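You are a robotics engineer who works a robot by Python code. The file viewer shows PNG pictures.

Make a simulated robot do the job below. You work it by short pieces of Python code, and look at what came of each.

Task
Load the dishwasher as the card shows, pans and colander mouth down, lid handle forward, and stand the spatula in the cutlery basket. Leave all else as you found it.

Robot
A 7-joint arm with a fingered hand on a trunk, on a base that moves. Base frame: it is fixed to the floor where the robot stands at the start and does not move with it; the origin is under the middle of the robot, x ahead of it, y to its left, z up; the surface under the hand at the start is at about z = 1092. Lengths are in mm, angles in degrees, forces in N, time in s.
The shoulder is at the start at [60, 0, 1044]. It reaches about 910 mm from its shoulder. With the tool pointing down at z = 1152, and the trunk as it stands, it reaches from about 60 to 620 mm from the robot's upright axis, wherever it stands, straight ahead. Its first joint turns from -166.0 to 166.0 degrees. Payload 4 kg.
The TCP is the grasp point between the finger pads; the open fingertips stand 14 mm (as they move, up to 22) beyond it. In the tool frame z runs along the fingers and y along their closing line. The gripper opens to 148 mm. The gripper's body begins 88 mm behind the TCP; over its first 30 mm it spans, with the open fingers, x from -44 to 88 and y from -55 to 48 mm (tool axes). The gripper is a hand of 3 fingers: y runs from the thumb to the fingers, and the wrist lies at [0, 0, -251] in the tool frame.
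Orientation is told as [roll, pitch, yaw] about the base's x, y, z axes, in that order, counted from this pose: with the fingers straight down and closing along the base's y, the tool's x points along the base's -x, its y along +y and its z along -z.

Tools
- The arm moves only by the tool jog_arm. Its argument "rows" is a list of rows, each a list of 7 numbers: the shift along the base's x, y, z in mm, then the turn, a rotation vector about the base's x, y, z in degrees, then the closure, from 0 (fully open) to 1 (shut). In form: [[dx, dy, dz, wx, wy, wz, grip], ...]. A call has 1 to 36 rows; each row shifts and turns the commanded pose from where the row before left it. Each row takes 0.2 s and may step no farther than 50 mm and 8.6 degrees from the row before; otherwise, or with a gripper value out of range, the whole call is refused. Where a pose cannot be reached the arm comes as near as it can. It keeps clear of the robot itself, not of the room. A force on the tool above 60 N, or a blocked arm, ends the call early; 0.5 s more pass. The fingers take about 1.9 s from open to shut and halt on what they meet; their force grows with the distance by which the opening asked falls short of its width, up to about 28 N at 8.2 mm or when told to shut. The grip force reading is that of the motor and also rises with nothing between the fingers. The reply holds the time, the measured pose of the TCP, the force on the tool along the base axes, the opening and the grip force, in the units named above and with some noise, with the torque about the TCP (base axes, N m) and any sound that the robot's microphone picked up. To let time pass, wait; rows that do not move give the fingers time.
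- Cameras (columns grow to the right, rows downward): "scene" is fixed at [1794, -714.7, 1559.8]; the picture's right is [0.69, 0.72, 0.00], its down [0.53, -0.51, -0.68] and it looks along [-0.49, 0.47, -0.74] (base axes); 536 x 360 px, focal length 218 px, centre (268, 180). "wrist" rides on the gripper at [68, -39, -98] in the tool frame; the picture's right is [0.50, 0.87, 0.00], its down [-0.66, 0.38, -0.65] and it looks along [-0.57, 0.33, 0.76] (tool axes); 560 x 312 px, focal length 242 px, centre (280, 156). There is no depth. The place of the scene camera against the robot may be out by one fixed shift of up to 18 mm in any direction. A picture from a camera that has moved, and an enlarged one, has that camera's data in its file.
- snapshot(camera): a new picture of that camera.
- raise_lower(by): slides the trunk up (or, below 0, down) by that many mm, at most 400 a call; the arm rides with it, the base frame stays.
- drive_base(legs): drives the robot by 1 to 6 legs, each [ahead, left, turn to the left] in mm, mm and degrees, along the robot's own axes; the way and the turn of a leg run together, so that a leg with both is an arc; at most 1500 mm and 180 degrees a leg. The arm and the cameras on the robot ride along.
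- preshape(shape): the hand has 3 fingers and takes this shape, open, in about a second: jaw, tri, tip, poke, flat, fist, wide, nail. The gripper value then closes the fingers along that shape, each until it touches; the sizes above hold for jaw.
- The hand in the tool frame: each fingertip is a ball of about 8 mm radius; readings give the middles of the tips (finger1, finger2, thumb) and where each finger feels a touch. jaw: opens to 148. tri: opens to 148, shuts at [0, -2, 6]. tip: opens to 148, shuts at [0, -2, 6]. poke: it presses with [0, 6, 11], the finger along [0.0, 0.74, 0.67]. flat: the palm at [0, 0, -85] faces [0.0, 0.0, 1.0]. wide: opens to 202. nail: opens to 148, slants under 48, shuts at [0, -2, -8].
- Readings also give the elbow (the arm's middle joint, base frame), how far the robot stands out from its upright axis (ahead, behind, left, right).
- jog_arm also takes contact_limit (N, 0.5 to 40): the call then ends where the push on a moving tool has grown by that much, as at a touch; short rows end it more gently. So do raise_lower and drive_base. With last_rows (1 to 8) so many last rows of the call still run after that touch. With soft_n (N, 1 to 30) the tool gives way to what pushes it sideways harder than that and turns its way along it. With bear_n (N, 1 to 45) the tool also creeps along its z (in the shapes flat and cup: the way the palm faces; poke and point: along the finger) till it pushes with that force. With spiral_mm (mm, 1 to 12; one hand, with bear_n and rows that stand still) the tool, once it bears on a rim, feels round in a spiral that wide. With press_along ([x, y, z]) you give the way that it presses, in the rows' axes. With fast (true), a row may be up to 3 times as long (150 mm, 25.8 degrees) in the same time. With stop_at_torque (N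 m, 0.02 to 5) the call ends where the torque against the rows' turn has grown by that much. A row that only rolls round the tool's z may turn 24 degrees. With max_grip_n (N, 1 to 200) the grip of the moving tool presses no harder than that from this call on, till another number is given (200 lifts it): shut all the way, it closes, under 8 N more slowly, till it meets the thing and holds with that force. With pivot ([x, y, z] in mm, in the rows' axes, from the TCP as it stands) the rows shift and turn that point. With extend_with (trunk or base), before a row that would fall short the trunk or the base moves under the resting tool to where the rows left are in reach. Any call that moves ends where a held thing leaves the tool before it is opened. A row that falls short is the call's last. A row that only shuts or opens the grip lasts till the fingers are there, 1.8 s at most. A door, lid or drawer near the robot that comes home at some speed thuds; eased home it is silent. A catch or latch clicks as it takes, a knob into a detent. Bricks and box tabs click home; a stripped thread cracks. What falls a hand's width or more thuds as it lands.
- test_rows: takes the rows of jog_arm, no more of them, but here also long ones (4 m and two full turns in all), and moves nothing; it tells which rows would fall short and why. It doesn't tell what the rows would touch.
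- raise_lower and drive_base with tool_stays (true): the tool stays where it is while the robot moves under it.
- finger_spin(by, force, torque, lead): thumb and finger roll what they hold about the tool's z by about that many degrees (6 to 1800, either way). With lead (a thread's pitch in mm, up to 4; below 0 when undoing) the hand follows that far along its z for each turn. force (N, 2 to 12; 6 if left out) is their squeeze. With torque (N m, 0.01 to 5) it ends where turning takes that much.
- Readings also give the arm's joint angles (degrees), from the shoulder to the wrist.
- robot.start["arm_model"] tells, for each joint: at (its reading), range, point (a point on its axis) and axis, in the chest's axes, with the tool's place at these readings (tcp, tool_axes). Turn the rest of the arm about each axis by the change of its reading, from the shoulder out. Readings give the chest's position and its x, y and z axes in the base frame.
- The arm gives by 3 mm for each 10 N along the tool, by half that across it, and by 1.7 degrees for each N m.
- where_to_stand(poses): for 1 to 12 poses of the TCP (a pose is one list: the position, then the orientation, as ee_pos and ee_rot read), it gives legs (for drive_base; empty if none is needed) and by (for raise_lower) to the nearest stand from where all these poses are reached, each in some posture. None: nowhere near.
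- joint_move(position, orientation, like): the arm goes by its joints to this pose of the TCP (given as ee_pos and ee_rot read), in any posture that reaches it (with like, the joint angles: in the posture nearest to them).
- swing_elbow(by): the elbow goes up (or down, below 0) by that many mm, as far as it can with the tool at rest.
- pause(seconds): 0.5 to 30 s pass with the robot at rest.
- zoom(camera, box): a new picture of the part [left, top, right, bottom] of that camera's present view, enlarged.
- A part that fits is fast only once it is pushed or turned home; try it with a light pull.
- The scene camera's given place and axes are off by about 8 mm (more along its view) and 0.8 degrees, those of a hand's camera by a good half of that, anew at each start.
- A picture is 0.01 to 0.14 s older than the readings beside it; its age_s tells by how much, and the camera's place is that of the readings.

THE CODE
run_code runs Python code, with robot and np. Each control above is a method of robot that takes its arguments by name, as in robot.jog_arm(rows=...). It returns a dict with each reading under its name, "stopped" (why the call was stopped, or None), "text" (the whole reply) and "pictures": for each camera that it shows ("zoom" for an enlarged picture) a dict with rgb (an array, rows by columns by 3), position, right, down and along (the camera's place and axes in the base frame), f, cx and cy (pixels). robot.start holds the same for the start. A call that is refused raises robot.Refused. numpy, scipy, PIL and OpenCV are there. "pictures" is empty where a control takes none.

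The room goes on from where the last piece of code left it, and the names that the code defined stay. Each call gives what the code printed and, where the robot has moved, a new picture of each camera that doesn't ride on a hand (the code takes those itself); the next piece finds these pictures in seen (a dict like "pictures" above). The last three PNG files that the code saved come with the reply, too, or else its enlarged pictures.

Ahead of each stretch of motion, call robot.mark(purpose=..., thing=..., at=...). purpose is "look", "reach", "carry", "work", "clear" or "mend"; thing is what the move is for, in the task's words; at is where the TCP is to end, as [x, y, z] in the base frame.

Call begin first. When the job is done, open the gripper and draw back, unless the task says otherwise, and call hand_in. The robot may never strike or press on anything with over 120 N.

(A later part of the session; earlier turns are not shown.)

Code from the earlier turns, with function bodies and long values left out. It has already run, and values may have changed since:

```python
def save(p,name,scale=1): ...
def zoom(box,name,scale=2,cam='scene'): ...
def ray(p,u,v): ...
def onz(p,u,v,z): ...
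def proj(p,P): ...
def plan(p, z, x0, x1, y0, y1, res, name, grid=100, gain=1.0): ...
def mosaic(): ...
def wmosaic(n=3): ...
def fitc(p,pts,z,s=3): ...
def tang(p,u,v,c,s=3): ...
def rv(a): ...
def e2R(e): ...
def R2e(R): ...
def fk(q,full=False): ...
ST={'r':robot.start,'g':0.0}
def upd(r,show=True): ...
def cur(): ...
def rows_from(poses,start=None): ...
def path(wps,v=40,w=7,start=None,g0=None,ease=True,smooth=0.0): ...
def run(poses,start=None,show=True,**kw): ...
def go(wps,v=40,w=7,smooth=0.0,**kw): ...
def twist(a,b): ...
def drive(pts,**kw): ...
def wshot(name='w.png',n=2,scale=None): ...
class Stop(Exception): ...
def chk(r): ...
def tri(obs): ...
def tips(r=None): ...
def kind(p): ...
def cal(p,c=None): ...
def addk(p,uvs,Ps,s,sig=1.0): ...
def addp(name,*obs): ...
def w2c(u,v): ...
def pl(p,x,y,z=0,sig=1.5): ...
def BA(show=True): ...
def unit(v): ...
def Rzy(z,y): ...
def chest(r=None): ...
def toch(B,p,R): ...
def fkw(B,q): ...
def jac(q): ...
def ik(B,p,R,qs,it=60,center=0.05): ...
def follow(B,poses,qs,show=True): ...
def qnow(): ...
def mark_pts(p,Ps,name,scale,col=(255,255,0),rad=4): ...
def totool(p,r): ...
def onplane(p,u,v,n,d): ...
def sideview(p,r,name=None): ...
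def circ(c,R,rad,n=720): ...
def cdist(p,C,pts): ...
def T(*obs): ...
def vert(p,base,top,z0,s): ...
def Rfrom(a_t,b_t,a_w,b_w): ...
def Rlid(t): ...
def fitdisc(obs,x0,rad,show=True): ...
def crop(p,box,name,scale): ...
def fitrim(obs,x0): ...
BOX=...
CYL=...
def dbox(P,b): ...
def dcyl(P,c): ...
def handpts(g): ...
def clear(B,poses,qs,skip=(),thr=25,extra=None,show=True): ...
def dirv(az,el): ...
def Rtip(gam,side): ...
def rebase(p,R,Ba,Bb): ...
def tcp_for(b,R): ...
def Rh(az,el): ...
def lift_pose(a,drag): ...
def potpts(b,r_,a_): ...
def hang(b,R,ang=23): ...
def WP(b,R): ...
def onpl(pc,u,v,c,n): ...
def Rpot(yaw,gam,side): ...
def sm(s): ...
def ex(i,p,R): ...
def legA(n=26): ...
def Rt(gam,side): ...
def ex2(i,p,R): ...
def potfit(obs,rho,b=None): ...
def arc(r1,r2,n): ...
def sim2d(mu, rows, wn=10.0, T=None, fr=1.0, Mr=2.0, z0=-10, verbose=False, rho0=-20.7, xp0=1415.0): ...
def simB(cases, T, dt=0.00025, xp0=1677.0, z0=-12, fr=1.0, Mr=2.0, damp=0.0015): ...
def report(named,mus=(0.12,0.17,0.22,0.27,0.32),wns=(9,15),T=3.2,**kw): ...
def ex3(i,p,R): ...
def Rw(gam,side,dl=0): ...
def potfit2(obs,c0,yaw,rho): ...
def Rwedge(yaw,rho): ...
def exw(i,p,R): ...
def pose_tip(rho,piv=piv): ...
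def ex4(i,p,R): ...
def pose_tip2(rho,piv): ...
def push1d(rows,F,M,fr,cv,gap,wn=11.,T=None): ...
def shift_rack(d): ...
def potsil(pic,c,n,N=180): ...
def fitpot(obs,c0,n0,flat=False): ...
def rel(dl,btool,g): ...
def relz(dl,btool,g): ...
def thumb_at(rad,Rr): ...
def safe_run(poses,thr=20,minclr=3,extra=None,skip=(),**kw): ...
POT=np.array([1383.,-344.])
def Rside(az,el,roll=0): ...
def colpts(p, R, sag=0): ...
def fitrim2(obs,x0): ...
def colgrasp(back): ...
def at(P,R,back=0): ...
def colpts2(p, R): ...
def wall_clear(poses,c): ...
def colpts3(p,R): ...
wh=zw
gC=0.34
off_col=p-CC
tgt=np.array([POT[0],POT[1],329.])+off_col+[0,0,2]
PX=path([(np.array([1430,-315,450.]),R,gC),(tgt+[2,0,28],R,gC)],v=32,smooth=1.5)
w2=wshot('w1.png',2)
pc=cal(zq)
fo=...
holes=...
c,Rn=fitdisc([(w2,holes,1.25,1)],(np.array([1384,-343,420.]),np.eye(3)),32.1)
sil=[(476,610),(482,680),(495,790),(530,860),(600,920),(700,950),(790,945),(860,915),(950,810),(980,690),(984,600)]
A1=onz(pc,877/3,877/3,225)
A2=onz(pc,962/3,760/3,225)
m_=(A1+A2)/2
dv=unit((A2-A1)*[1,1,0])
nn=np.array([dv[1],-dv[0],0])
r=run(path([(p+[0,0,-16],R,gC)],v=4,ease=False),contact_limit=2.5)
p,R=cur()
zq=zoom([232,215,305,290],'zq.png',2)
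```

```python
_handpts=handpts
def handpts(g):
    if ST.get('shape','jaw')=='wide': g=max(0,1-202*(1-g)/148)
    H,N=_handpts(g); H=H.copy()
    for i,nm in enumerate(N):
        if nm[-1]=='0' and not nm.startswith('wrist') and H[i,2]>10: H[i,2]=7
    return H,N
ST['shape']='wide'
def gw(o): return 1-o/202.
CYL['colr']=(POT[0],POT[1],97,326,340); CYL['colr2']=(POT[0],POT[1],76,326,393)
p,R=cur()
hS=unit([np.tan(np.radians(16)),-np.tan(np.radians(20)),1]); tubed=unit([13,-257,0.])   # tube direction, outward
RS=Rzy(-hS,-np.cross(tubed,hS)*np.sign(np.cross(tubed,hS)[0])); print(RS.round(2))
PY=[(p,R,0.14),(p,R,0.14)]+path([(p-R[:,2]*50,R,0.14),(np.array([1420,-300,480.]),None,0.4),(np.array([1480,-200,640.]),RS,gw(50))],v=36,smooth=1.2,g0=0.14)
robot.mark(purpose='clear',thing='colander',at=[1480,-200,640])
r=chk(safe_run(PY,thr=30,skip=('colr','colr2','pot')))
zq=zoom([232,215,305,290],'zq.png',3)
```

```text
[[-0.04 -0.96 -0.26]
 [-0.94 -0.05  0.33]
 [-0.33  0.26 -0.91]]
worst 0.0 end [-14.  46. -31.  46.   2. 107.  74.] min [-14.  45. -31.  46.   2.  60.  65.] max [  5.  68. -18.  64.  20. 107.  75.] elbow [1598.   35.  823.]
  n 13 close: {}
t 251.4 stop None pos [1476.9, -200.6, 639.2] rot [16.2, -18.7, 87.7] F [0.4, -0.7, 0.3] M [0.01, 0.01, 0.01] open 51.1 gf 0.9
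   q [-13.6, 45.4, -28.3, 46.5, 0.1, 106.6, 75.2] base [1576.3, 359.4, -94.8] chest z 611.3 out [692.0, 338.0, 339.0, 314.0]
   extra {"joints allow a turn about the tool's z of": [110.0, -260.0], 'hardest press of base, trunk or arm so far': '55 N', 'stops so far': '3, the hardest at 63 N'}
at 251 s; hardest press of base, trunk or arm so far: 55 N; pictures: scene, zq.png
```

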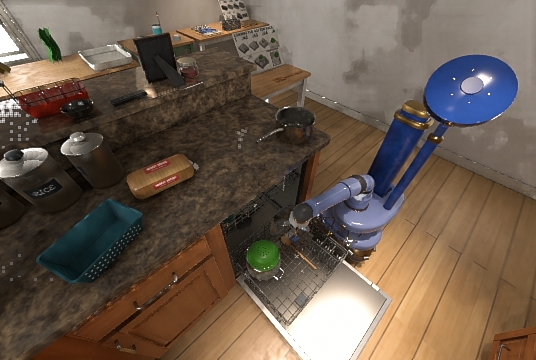

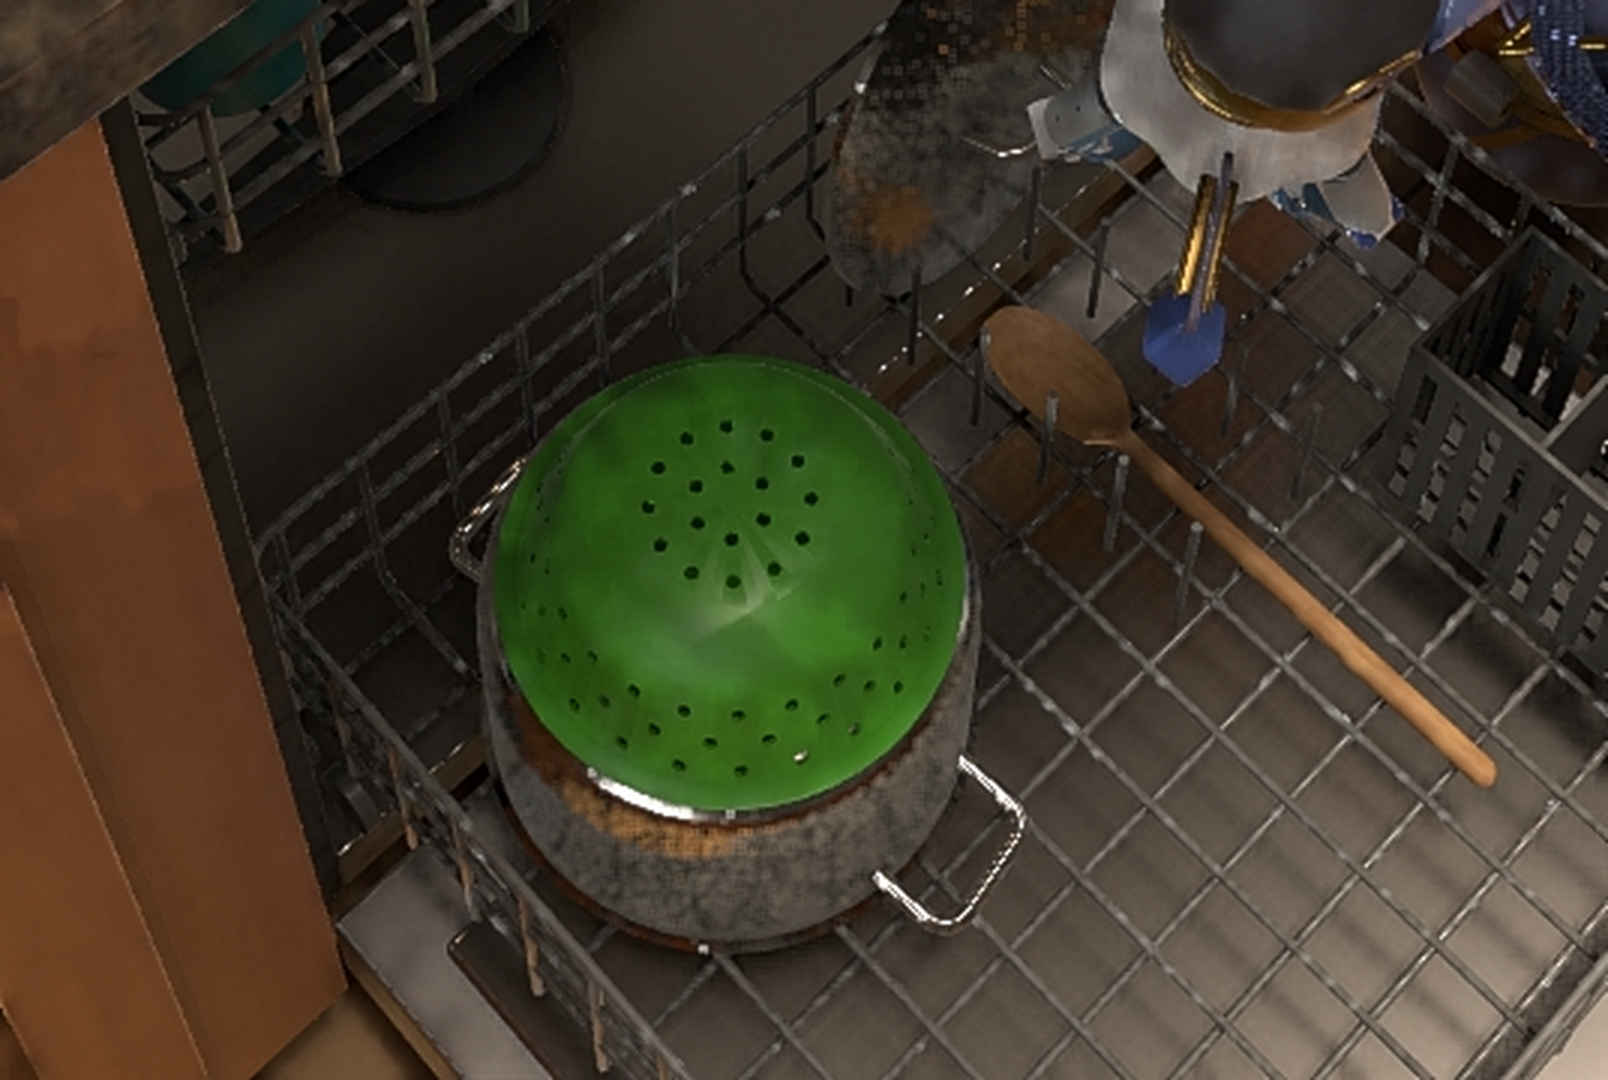

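```python
zs=zoom([250,100,322,150],'zs.png',3); ps=cal(zs)
rimS=[(575,350),(600,265),(690,190),(830,145),(990,133),(1150,158),(1300,215),(1420,305),(1456,400),(1425,480),(1340,550),(1200,598),(1050,610),(900,598),(780,562),(670,505),(595,425)]
print(fitc(ps,rimS,1018))
PANC=np.r_[fitc(ps,rimS,1018)[0],1018.]
# edges of the tube in the wrist zoom (scale 2.5) and the scene zoom (scale 3)
we=[((930,82),(1028,160)),((850,170),(940,258)),((765,255),(850,340)),((680,350),(750,420)),((590,450),(650,505)),((500,525),(545,582)),((420,578),(450,648)),((335,612),(350,678))]
se=[((152,880),(195,945)),((255,812),(292,880)),((350,750),(385,818)),((450,698),(480,762)),((545,652),(572,712)),((620,622),(640,680)),((690,605),(700,667)),((738,602),(745,655))]
E_,e_=T((wh,979,121,2.5),(zs,172,911,3)); print('end',E_,e_)
eh=unit((E_-PANC)*[1,1,0]); nl=np.cross([0,0,1.],eh); print('handle az',np.degrees(np.arctan2(eh[1],eh[0])))
for pic,ed,s in ((cal(wh),we,2.5),(ps,se,3)):
    out=[]
    for a,b in ed:
        m_=(np.array(a)+b)/2/s; X=onpl(pic,m_[0],m_[1],PANC,nl); o,d1=ray(pic,a[0]/s,a[1]/s); o,d2=ray(pic,b[0]/s,b[1]/s)
        out.append((round((X-PANC)@eh,1),round(X[2]-1018,1),round(np.linalg.norm(X-o)*np.linalg.norm(unit(d1)-unit(d2)),1)))
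    print([tuple(float(v) for v in o) for o in out])
```

```text
(array([1224. ,   16.1]), np.float64(191.7), np.float64(0.88))
end [1235.4 -237.9 1008.6] [0.9, 0.9]
handle az -87.43018174765224
[(254.1, -8.3, 14.8), (237.2, -7.1, 15.6), (219.2, -7.3, 15.5), (198.3, -7.6, 13.5), (174.2, -7.6, 11.7), (148.0, -10.3, 11.1), (121.7, -14.3, 12.4), (91.9, -24.3, 12.0)]
[(253.8, -11.1, 14.7), (226.5, -9.8, 14.8), (200.2, -8.8, 14.8), (172.1, -10.2, 13.9), (144.2, -12.5, 13.2), (122.2, -15.7, 12.4), (101.4, -22.1, 12.9), (86.0, -27.7, 11.1)]
at 251 s; hardest press of base, trunk or arm so far: 55 N; pictures: zs.png
```

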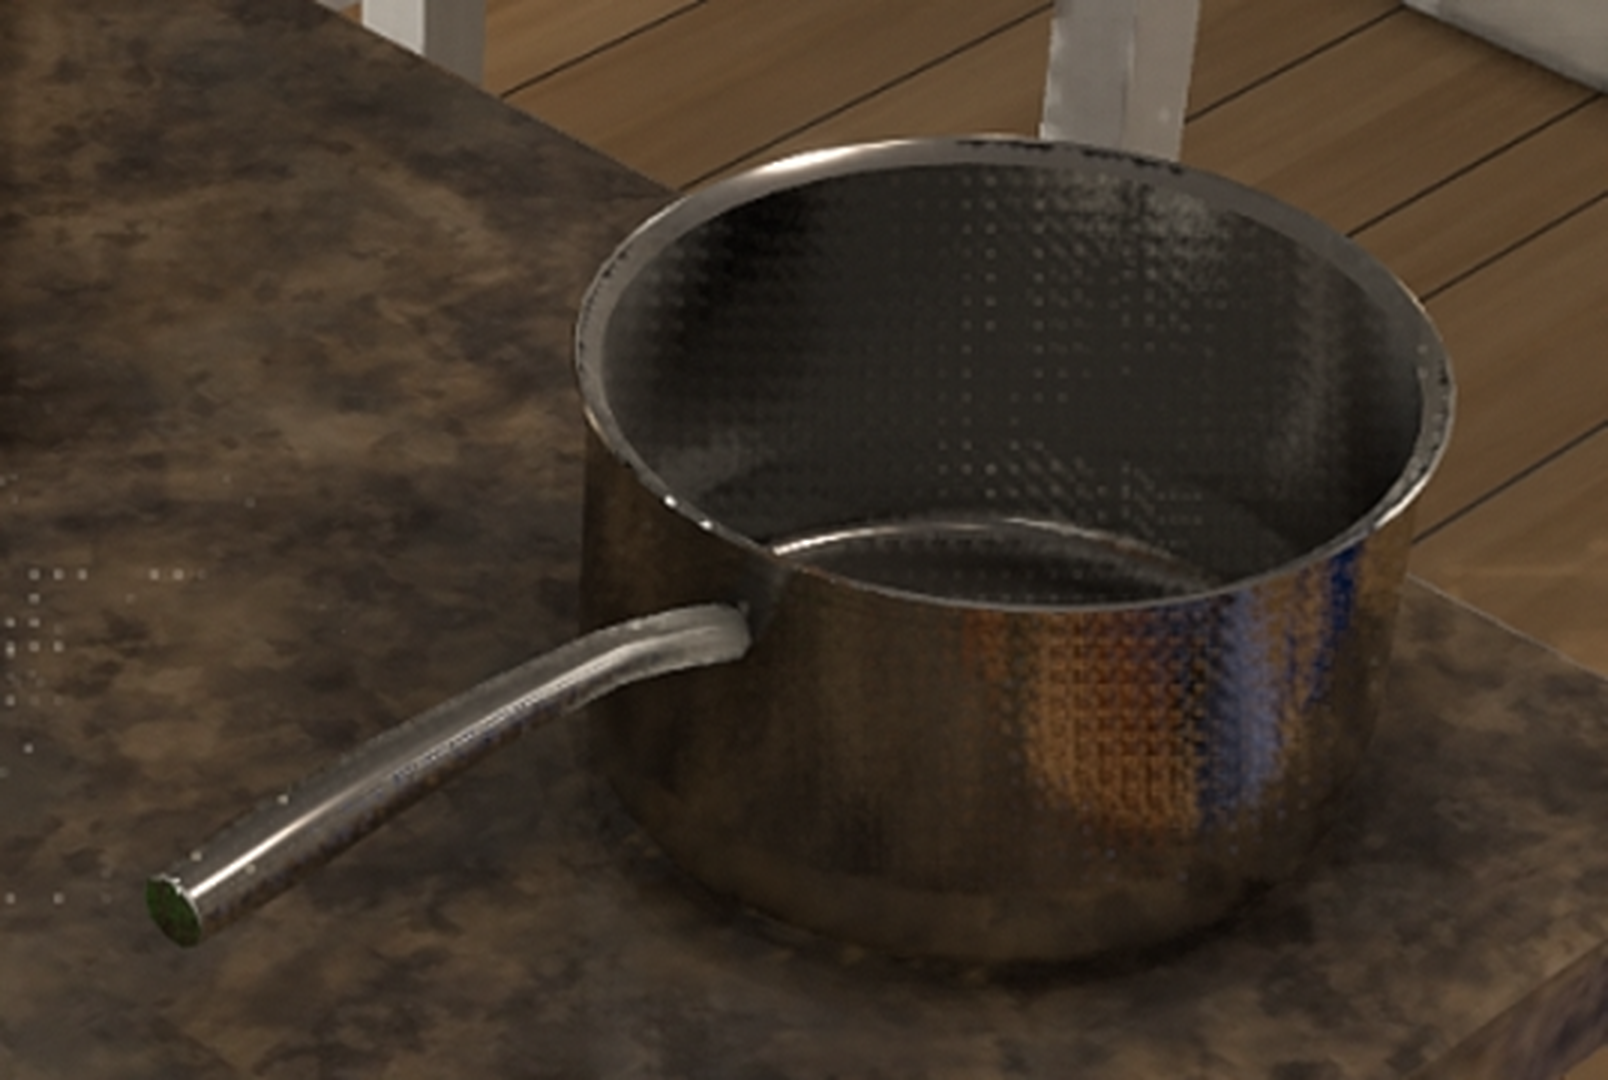

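```python
GT=np.array([0,-9,5.])      # tube axis point between the tips (tool)
def panframe(rho,az):
    # d: along handle, tilted rho from vertical toward azimuth az ; n: mouth normal
    f=dirv(az,0); r_=np.radians(rho); d=f*np.sin(r_)+np.array([0,0,np.cos(r_)]); n=f*np.cos(r_)-np.array([0,0,np.sin(r_)]); return d,n,np.cross(f,[0,0,1.])
def handR(rho,az,th,psi=16):
    d,n,l=panframe(rho,az); th,ps=np.radians([th,psi])
    h=np.cos(th)*d-np.sin(th)*(n*np.cos(ps)+l*np.sin(ps)); return Rzy(-h,-(l*np.cos(ps)-n*np.sin(ps)))
def panpts(G,rho,az,hg=203):
    d,n,l=panframe(rho,az); c=np.asarray(G)-hg*d+8.5*n; an=np.linspace(0,2*np.pi,28,endpoint=False); ring=np.cos(an)[:,None]*d+np.sin(an)[:,None]*l
    return np.r_[c+95.5*ring,c-25*n+90.5*ring,c-60*n+90.5*ring,c-95*n+90.5*ring,c-104*n+81.5*ring]
AZ0=92.57; G0=PANC+203*eh+[0,0,-8.3]; RS=handR(-90,AZ0,-70); print(G0,R2e(RS))
def liftpose(e):
    k=e/74.; yc=97.6-115*k**1.2; er=np.radians(e)
    hor=284.5*np.cos(er)-86.5*np.sin(er); G=np.array([1220.3+10*k,yc,923+284.5*np.sin(er)+86.5*np.cos(er)])-dirv(AZ0,0)*hor
    return G,handR(e-90,AZ0,-70+44*k)
B=chest(); B[3]=1141
q=ik(B,G0-RS@GT,RS,qnow()); print(q[0].round(),q[1])
PLF=[]; ES=np.linspace(0,74,20)
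for e in ES: G,Rr=liftpose(e); PLF.append((G-Rr@GT,Rr,1.0))
print(liftpose(0)[0],liftpose(74)[0])
Q=clear(B,PLF,q[0],thr=30,skip=('pan','panh'))
# landing and tipping
B2=chest(); B2[3]=741
def grip_from_pivot(piv,rho,az):
    d,n,l=panframe(rho,az); return np.asarray(piv)+298.5*d-8.5*n
SEQ=[(-2.5,90,(1606,-300),-22),(10,90,(1606,-300),-14),(22,89,(1606,-300),-6),(33,88,(1606,-305),0),(42,87,(1605,-365),5),(51,86,(1604,-405),12),(60,84,(1603,-424),22),(70,81,(1600,-441),35),(79,78,(1597,-458),47),(86,78,(1597,-470),55)]
Gl=np.array([1606,-395,510.]); Rl_=handR(-16,90,-30); PT2=[(Gl-Rl_@GT,Rl_,1.0)]; info=[(Gl,-16,90)]
for rho,az,pv,th in SEQ:
    G=grip_from_pivot([pv[0],pv[1],204],rho,az); Rr=handR(rho,az,th); PT2.append((G-Rr@GT,Rr,1.0)); info.append((G,rho,az))
    print(rho,G.round(),'lean y %.0f x %.0f'%(np.degrees(np.arcsin(-Rr[1,2])),np.degrees(np.arcsin(-Rr[0,2]))))
BOX['poth']=(1487,1527,-352,-292,221,229); BOX['spoon']=(1400,1642,-143,-127,204,219)
q=ik(B2,*PT2[0][:2],Q[-1]); print(q[0].round(),q[1])
Q2=clear(B2,PT2,q[0],thr=25,extra=lambda i,p,R: panpts(*info[i]))
Q2=clear(B2,PT2,q[0],thr=40)
```

```text
[1233.10186091 -186.6958484  1009.7       ] [ 16.9694671  -19.19418886  86.84103916]
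[ 11.  62. -29.  42.   1.  87.  58.] 0.02492301364876922
[1233.05695786 -186.61384559 1009.5       ] [1230.08789331  -12.67444885 1220.32158377]
worst 0.1 end [ 19.  11. -31.  86.  10.  74.  46.] min [ 11.  11. -31.  42.   1.  74.  46.] max [ 19.  62. -29.  86.  10.  87.  58.] elbow [1516.  219. 1465.]
  n 20 close: {}
-2.5 [1606. -322.  502.] lean y 19 x 6
10 [1606. -257.  499.] lean y 23 x 4
22 [1608. -196.  484.] lean y 28 x 2
33 [1611. -150.  459.] lean y 33 x 1
42 [1615. -172.  432.] lean y 37 x 0
51 [1620. -179.  398.] lean y 40 x -1
60 [1630. -171.  361.] lean y 39 x -2
70 [1643. -167.  314.] lean y 37 x -4
79 [1658. -173.  269.] lean y 34 x -5
86 [1659. -179.  233.] lean y 34 x -7
[-21.  69. -29.  45.  20.  57. 103.] 1.7692144738701004e-05
worst 0.0 end [ 13.  85.  24. 107.   9. -42.  77.] min [-28.  35. -30.  45.   9. -49.  76.] max [ 13.  85.  25. 136.  36.  58. 103.] elbow [1485.  -28.  737.]
  n 11 close: {'rackF': (0, 'held', 10), 'rackfloor': (0, 'held', 10), 'pot': (23, 'held', 0), 'poth': (-1, 'held', 9), 'rackL': (5, 'held', 10), 'basket': (11, 'f23', 9), 'spoon': (6, 'f21', 10)}
worst 0.0 end [ 13.  85.  24. 107.   9. -42.  77.] min [-28.  35. -30.  45.   9. -49.  76.] max [ 13.  85.  25. 136.  36.  58. 103.] elbow [1485.  -28.  737.]
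  n 11 close: {'basket': (11, 'f23', 9), 'rackF': (13, 'thumb2', 9), 'spoon': (6, 'f21', 10), 'rackfloor': (8, 'f20', 10)}
at 251 s; hardest press of base, trunk or arm so far: 55 N; pictures: none, as the robot has not moved
```

```python
import inspect
z1=zoom([238,205,350,310],'rack.png',3); z2=zoom([250,100,322,150],'pan.png',3)
save(robot.snapshot(camera='scene')['pictures']['scene'],'scene.png',2)
```

```text
at 251 s; hardest press of base, trunk or arm so far: 55 N; pictures: rack.png, pan.png, scene.png
```

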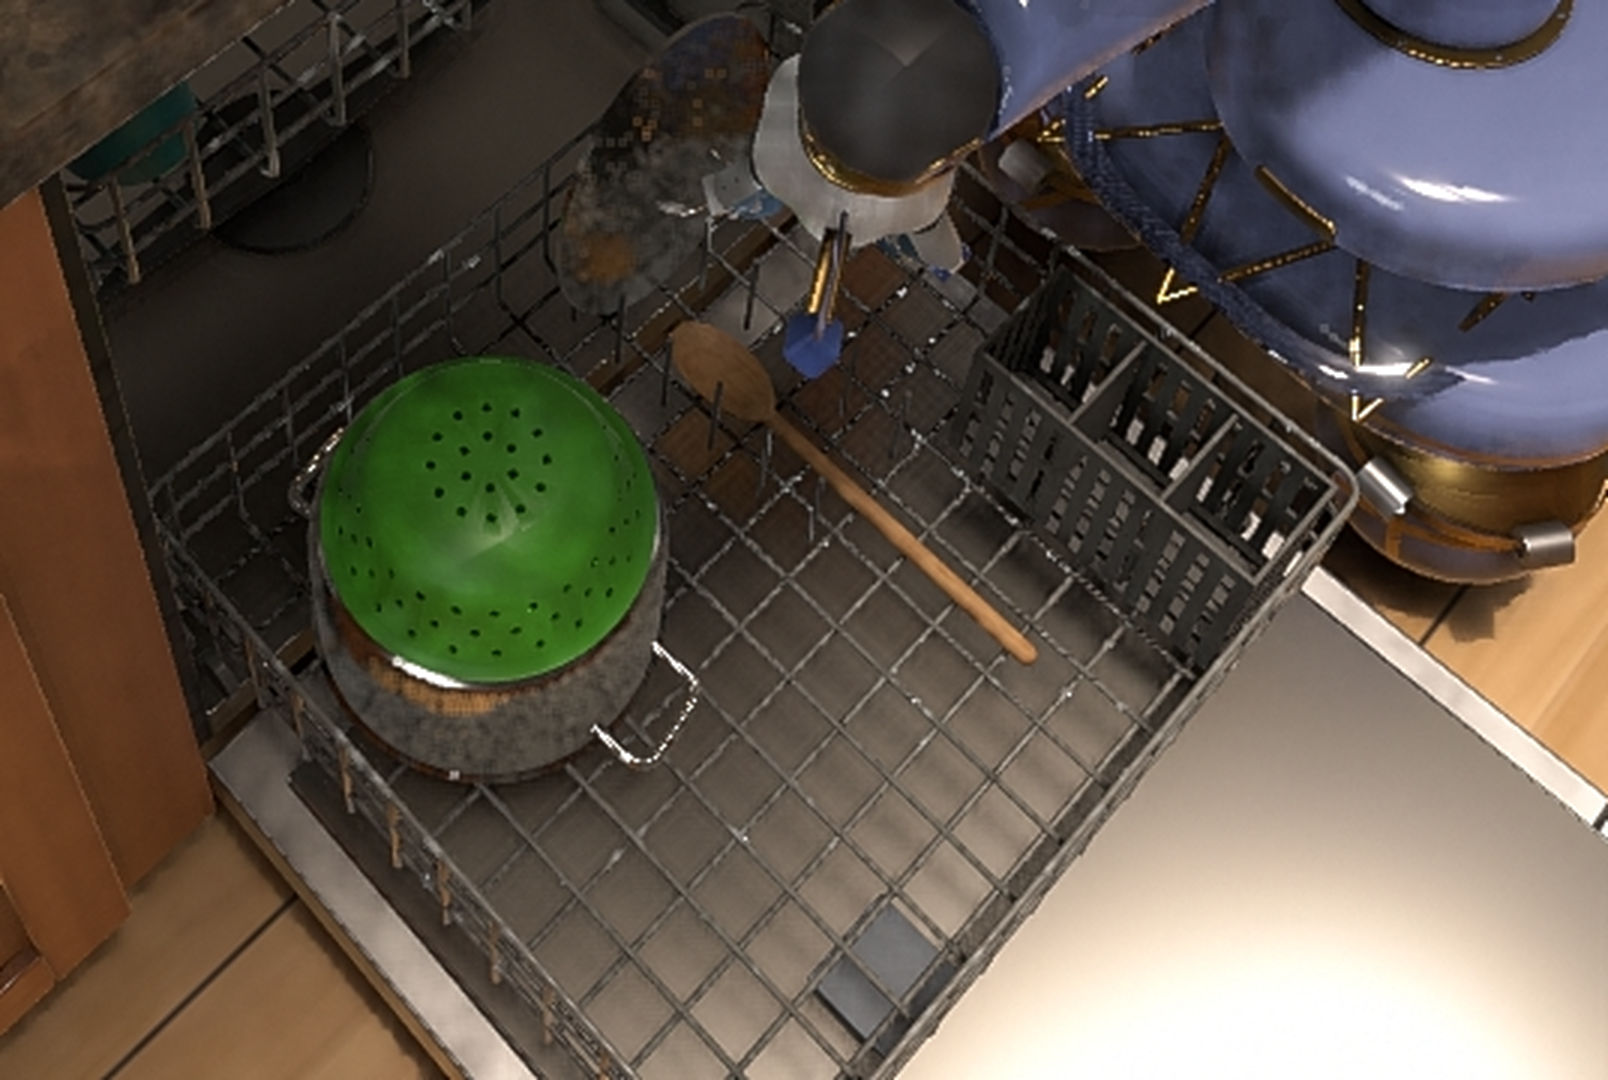

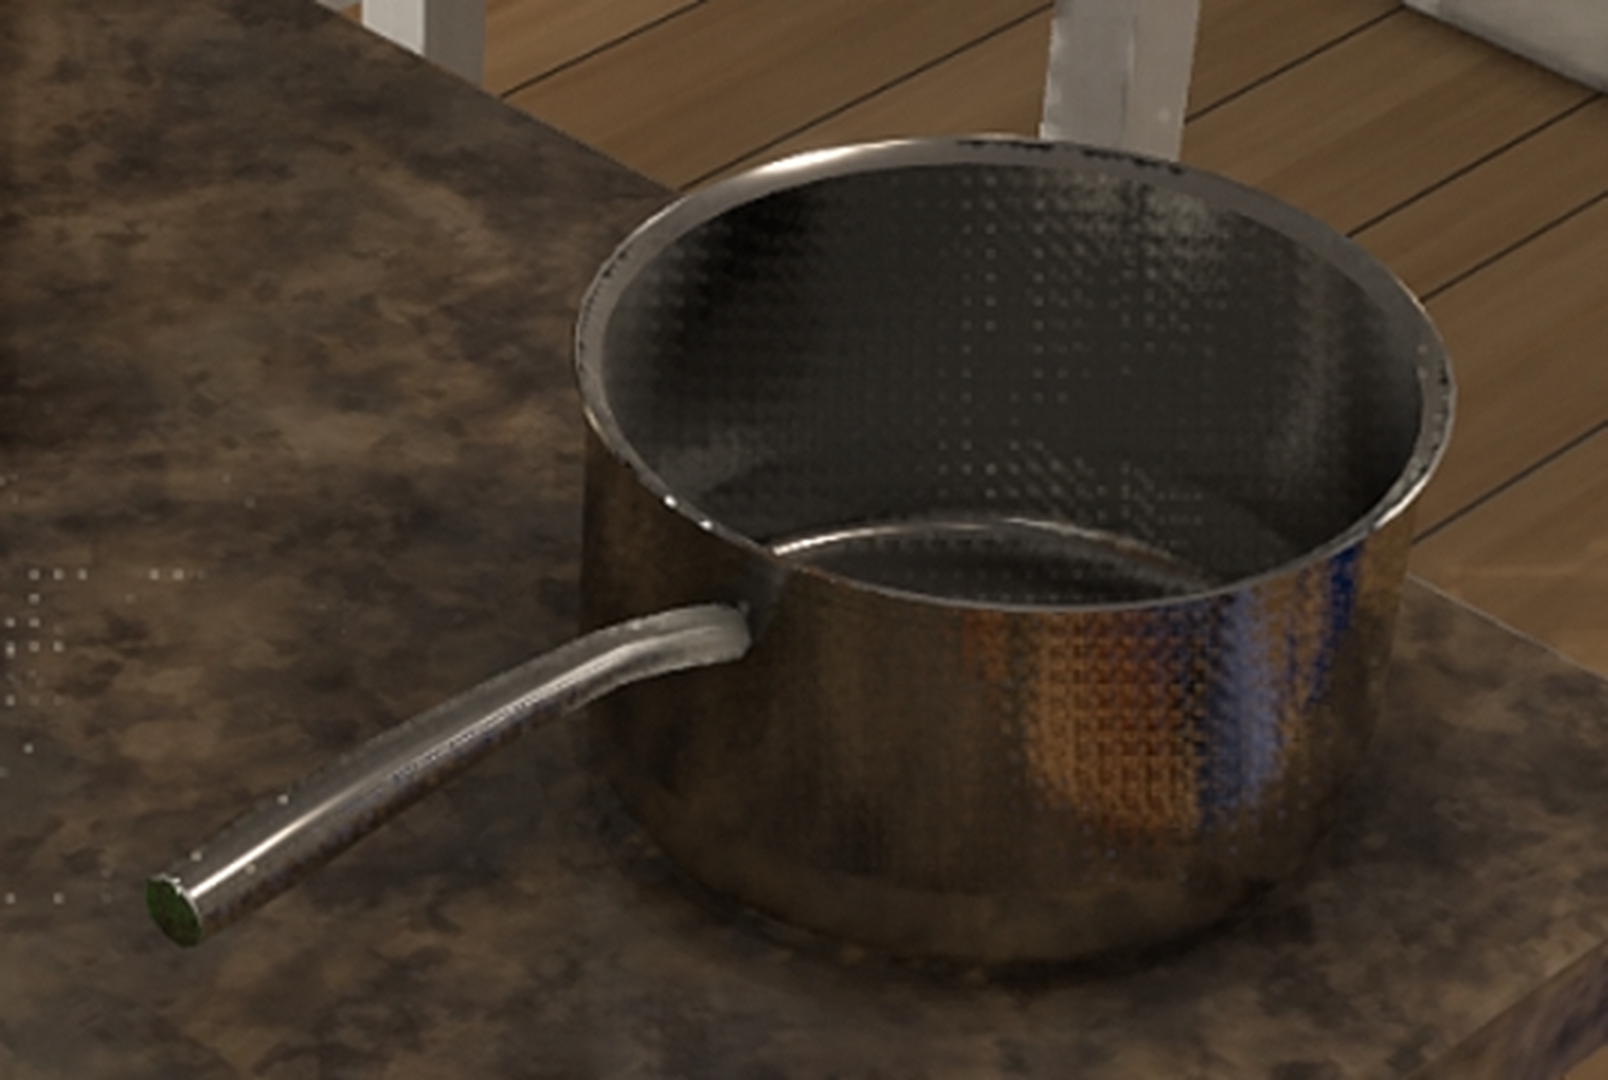

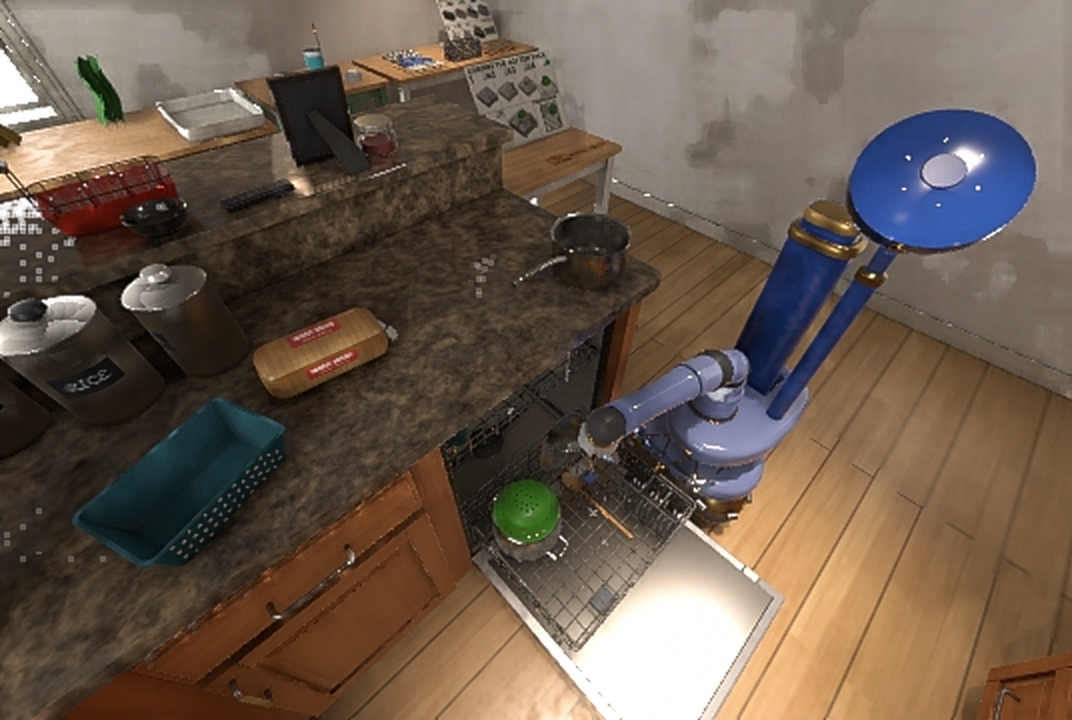

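View /workdir/runs/start0/card.png

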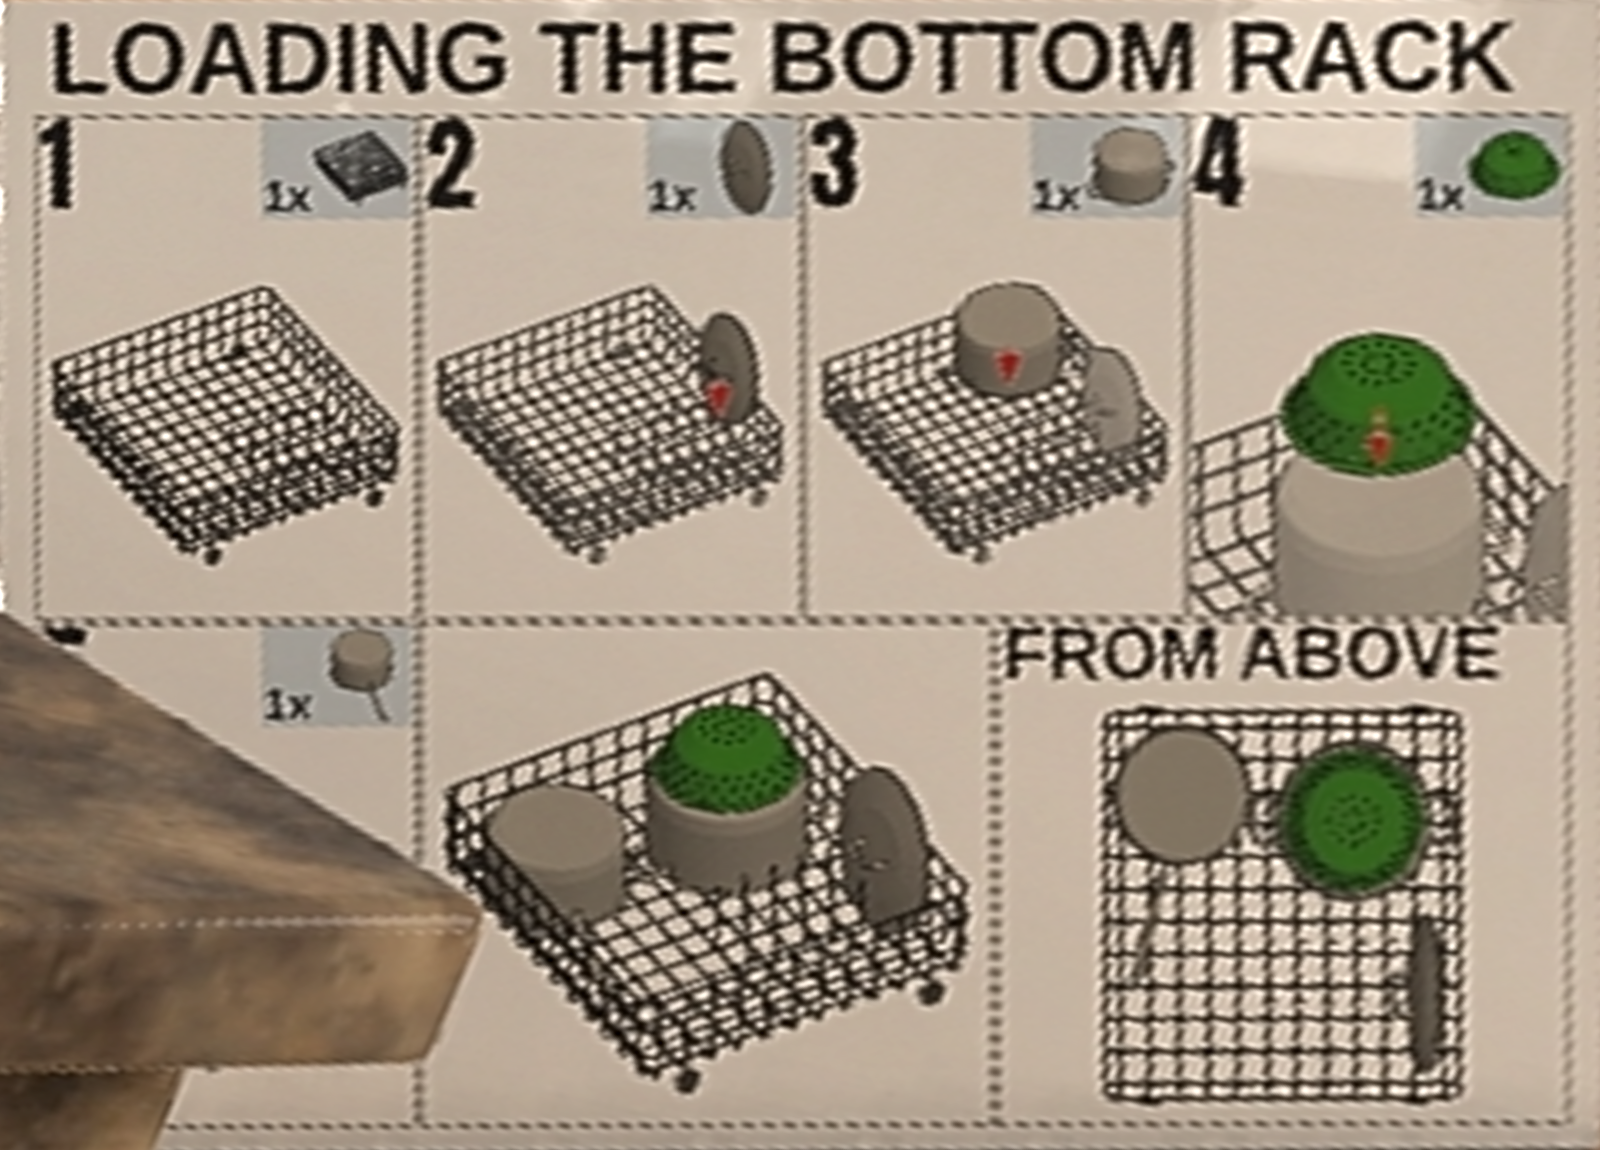

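View /workdir/runs/start0/c3.png

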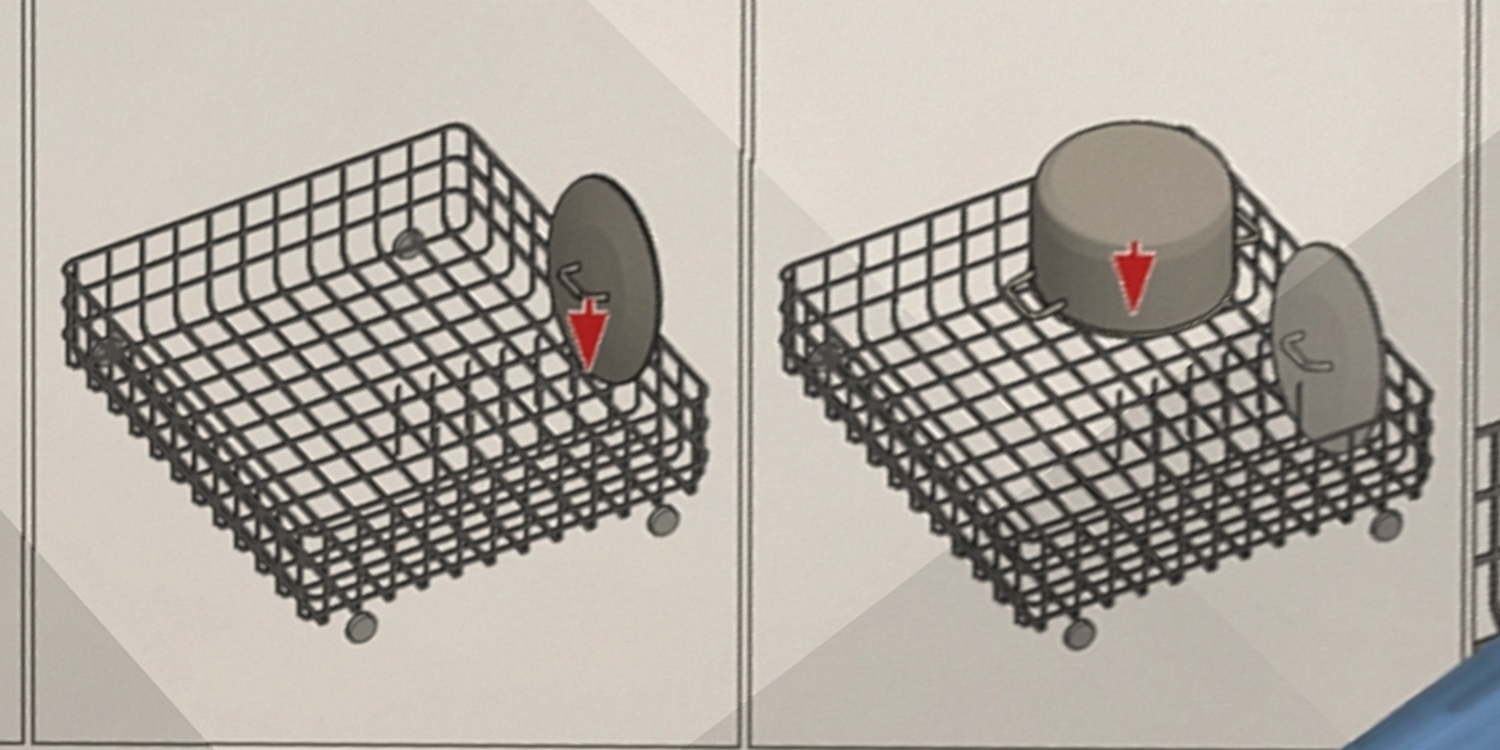

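View /workdir/runs/start0/c2.png

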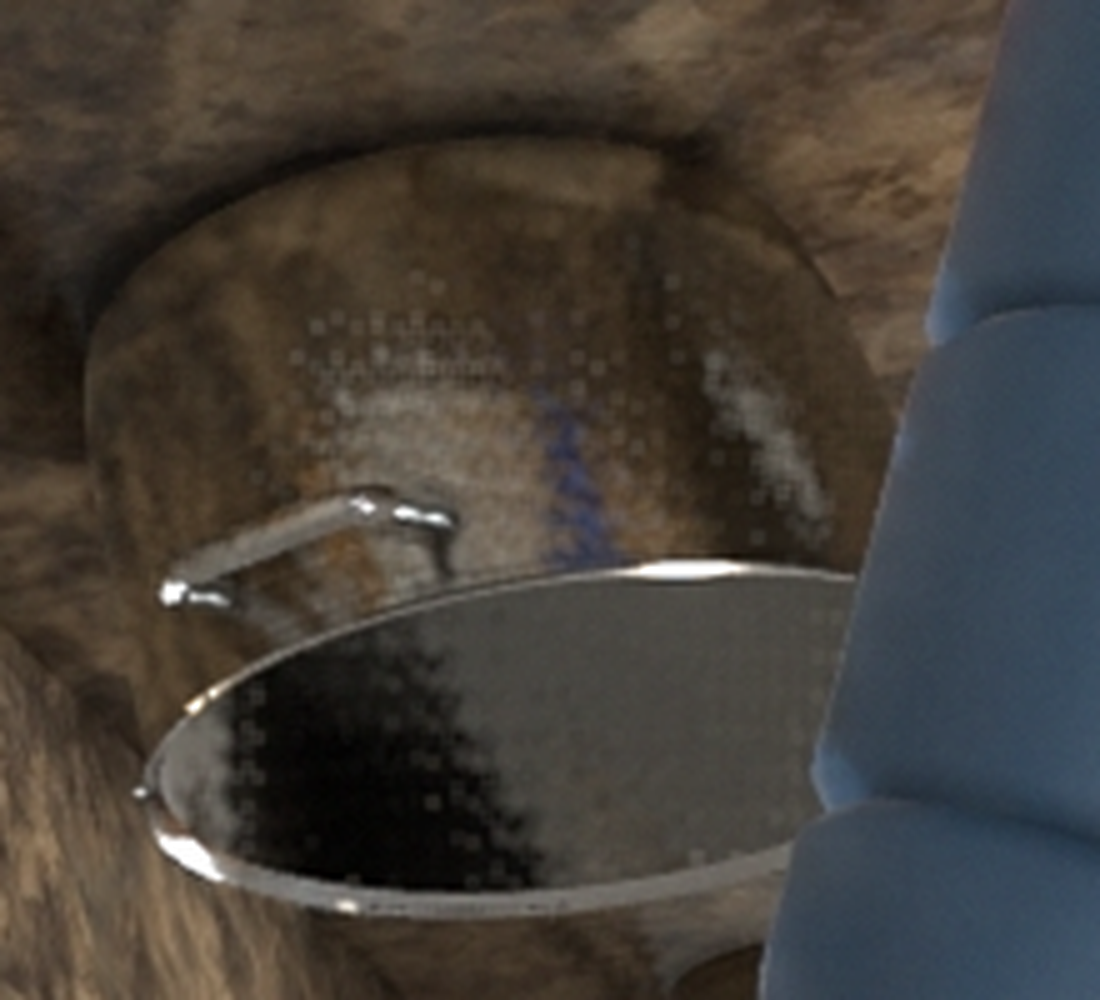

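```python
p,R=cur(); H,N=handpts(ST['g']); W_=H[:,:3]@R.T+p
print('hand min x',(W_[:,0]-H[:,3]).min().round(), ST['g'], ST['shape'])
print(chest())
print('RS',R2e(RS), RS.round(3))
print(G0-RS@np.array([0,-9,9.5]))
print([ (n_,h_.round()) for n_,h_ in zip(N,H)][:60])
```

```text
hand min x 1446.0 0.7524752475247525 wide
[1577.7         358.4         -94.75507737  611.3       ]
RS [ 16.9694671  -19.19418886  86.84103916] [[-0.052 -0.96  -0.274]
 [-0.943 -0.043  0.33 ]
 [-0.329  0.276 -0.903]]
[1227.06306255 -190.21936301 1020.76199616]
[('thumb0', array([  0., -38.,   7.,  10.])), ('thumb0', array([  0., -41.,  -2.,  10.])), ('thumb1', array([  0., -44., -16.,  10.])), ('thumb1', array([  0., -52., -30.,  10.])), ('thumb2', array([  0., -59., -43.,  10.])), ('thumb2', array([  0., -49., -66.,  10.])), ('thumb3', array([  0., -38., -88.,  12.])), ('thumb3', array([   0.,  -35., -102.,   12.])), ('f10', array([33., 19.,  7., 10.])), ('f10', array([35., 20., -2., 10.])), ('f11', array([ 38.,  22., -16.,  10.])), ('f11', array([ 45.,  26., -30.,  10.])), ('f12', array([ 51.,  30., -43.,  10.])), ('f12', array([ 42.,  24., -66.,  10.])), ('f13', array([ 33.,  19., -88.,  12.])), ('f13', array([  30.,   18., -102.,   12.])), ('f20', array([-33.,  19.,   7.,  10.])), ('f20', array([-35.,  20.,  -2.,  10.])), ('f21', array([-38.,  22., -16.,  10.])), ('f21', array([-45.,  26., -30.,  10.])), ('f22', array([-51.,  30., -43.,  10.])), ('f22', array([-42.,  24., -66.,  10.])), ('f23', array([-33.,  19., -88.,  12.])), ('f23', array([ -30.,   18., -102.,   12.])), ('wrist-112', array([   0.,    0., -112.,   30.])), ('wrist-135', array([   0.,    0., -135.,   30.])), ('wrist-160', array([   0.,    0., -160.,   28.])), ('wrist-200', array([   0.,    0., -200.,   43.])), ('wrist-225',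 array([   0.,    0., -225.,   44.])), ('wrist-251', array([   0.,    0., -251.,   42.])), ('cam', array([  74.,  -43., -114.,   21.]))]
at 251 s; hardest press of base, trunk or arm so far: 55 N; pictures: none, as the robot has not moved
```

```python
robot.mark(purpose='reach',thing='saucepan',at=[1227,-190,1021])
chk(upd(robot.raise_lower(by=400),False))
chk(upd(robot.raise_lower(by=125)))
w1=wshot('w.png',2)
```

```text
t 259.3 stop None pos [1477.6, -202.0, 1165.6] rot [16.2, -18.8, 87.7] F [-1.1, 0.0, -0.4] M [0.0, 0.0, -0.02] open 48.9 gf 0.1
   q [-13.7, 45.9, -29.2, 45.5, 0.8, 107.3, 74.8] base [1576.3, 359.4, -94.8] chest z 1134.4 out [693.0, 338.0, 339.0, 314.0]
   extra {'hardest press of base, trunk or arm so far': '55 N', 'stops so far': '3, the hardest at 63 N'}
at 259 s; hardest press of base, trunk or arm so far: 55 N; pictures: scene, w.png
```

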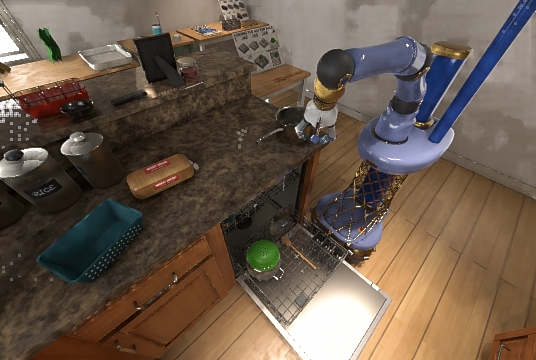

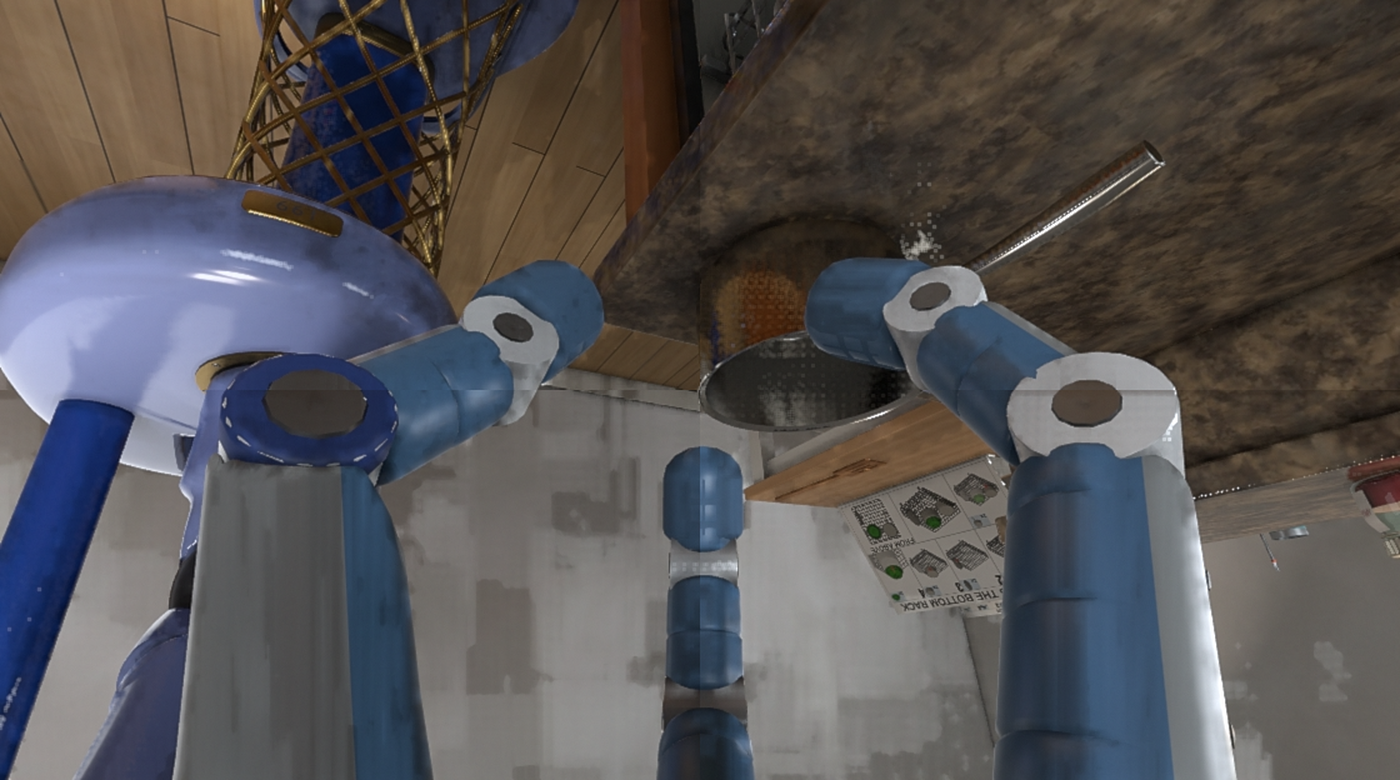

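```python
pgS=G0-RS@np.array([0,-9,9.5])
pre=pgS-RS[:,2]*30
P=path([(pgS-RS[:,2]*85,RS,gw(50)),(pre,RS,gw(46))],v=42,smooth=0.8)
safe_run(P,thr=30)
w2=wshot('w.png',2)
for nm,pic in (('w1',w1),('w2',w2)):
    print(nm,[np.round(proj(pic,np.array(PANC)+eh*h+[0,0,-8.3]),0) for h in (170,203,254)])
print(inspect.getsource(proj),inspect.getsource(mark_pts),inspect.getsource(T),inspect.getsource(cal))
```

```text
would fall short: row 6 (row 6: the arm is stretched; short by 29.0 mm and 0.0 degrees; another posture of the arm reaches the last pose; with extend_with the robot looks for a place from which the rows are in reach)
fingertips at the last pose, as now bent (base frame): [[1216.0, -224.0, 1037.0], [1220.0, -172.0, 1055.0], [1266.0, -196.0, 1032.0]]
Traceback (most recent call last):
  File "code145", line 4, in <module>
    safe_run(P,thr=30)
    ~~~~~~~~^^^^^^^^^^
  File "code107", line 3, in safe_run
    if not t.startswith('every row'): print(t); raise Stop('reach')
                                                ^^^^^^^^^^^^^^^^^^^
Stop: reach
at 259 s; hardest press of base, trunk or arm so far: 55 N; pictures: scene
```

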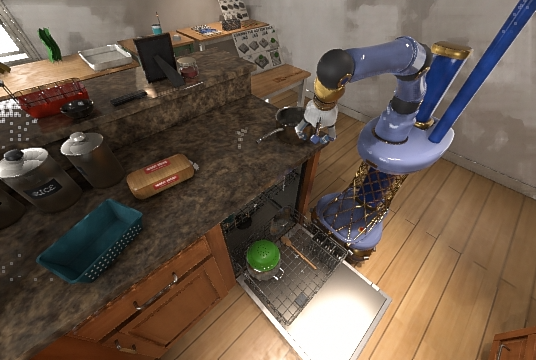

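```python
Ra_=handR(-90,AZ0,-83); Rb_=handR(-90,AZ0,-75)
pa_=G0-Ra_@np.array([0,-9,9.5+80]); pre=G0-Rb_@np.array([0,-9,9.5+28])
P=path([(pa_,Ra_,gw(50)),(pre,Rb_,gw(46))],v=42,smooth=0.8)
safe_run(P,thr=30)
w2=wshot('w.png',2)
for nm,pic in (('w1',w1),('w2',w2)):
    print(nm,[np.round(proj(pic,np.array(PANC)+eh*h+[0,0,-8.3]),0) for h in (170,203,254)])
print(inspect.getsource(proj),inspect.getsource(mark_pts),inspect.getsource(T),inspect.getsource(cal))
```

```text
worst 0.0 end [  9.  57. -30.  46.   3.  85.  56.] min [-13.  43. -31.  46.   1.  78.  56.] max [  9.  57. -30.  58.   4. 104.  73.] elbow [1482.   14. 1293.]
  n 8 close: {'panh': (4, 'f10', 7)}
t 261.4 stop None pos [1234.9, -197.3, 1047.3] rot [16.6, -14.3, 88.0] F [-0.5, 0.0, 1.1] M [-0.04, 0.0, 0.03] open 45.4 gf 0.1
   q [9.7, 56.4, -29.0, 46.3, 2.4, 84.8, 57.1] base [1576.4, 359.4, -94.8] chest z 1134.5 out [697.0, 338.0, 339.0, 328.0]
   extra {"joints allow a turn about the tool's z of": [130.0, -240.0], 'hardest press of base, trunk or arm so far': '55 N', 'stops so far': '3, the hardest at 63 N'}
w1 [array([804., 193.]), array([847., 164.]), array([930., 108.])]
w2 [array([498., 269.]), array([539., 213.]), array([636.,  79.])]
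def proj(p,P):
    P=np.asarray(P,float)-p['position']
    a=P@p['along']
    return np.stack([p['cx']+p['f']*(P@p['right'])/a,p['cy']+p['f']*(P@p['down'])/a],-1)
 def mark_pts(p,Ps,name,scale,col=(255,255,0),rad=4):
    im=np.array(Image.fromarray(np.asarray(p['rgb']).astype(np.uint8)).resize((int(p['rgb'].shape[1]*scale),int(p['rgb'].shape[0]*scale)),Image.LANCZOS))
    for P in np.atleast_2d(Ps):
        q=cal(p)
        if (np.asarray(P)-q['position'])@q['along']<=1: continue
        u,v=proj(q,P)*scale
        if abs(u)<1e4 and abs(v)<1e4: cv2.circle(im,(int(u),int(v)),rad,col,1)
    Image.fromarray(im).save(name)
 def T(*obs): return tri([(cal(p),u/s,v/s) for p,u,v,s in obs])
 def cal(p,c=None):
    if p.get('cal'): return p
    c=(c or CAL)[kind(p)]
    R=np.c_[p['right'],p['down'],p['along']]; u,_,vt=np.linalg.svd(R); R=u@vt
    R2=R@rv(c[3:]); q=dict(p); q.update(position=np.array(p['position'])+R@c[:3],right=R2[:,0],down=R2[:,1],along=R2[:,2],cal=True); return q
at 261 s; hardest press of base, trunk or arm so far: 55 N; pictures: scene, w.png
```

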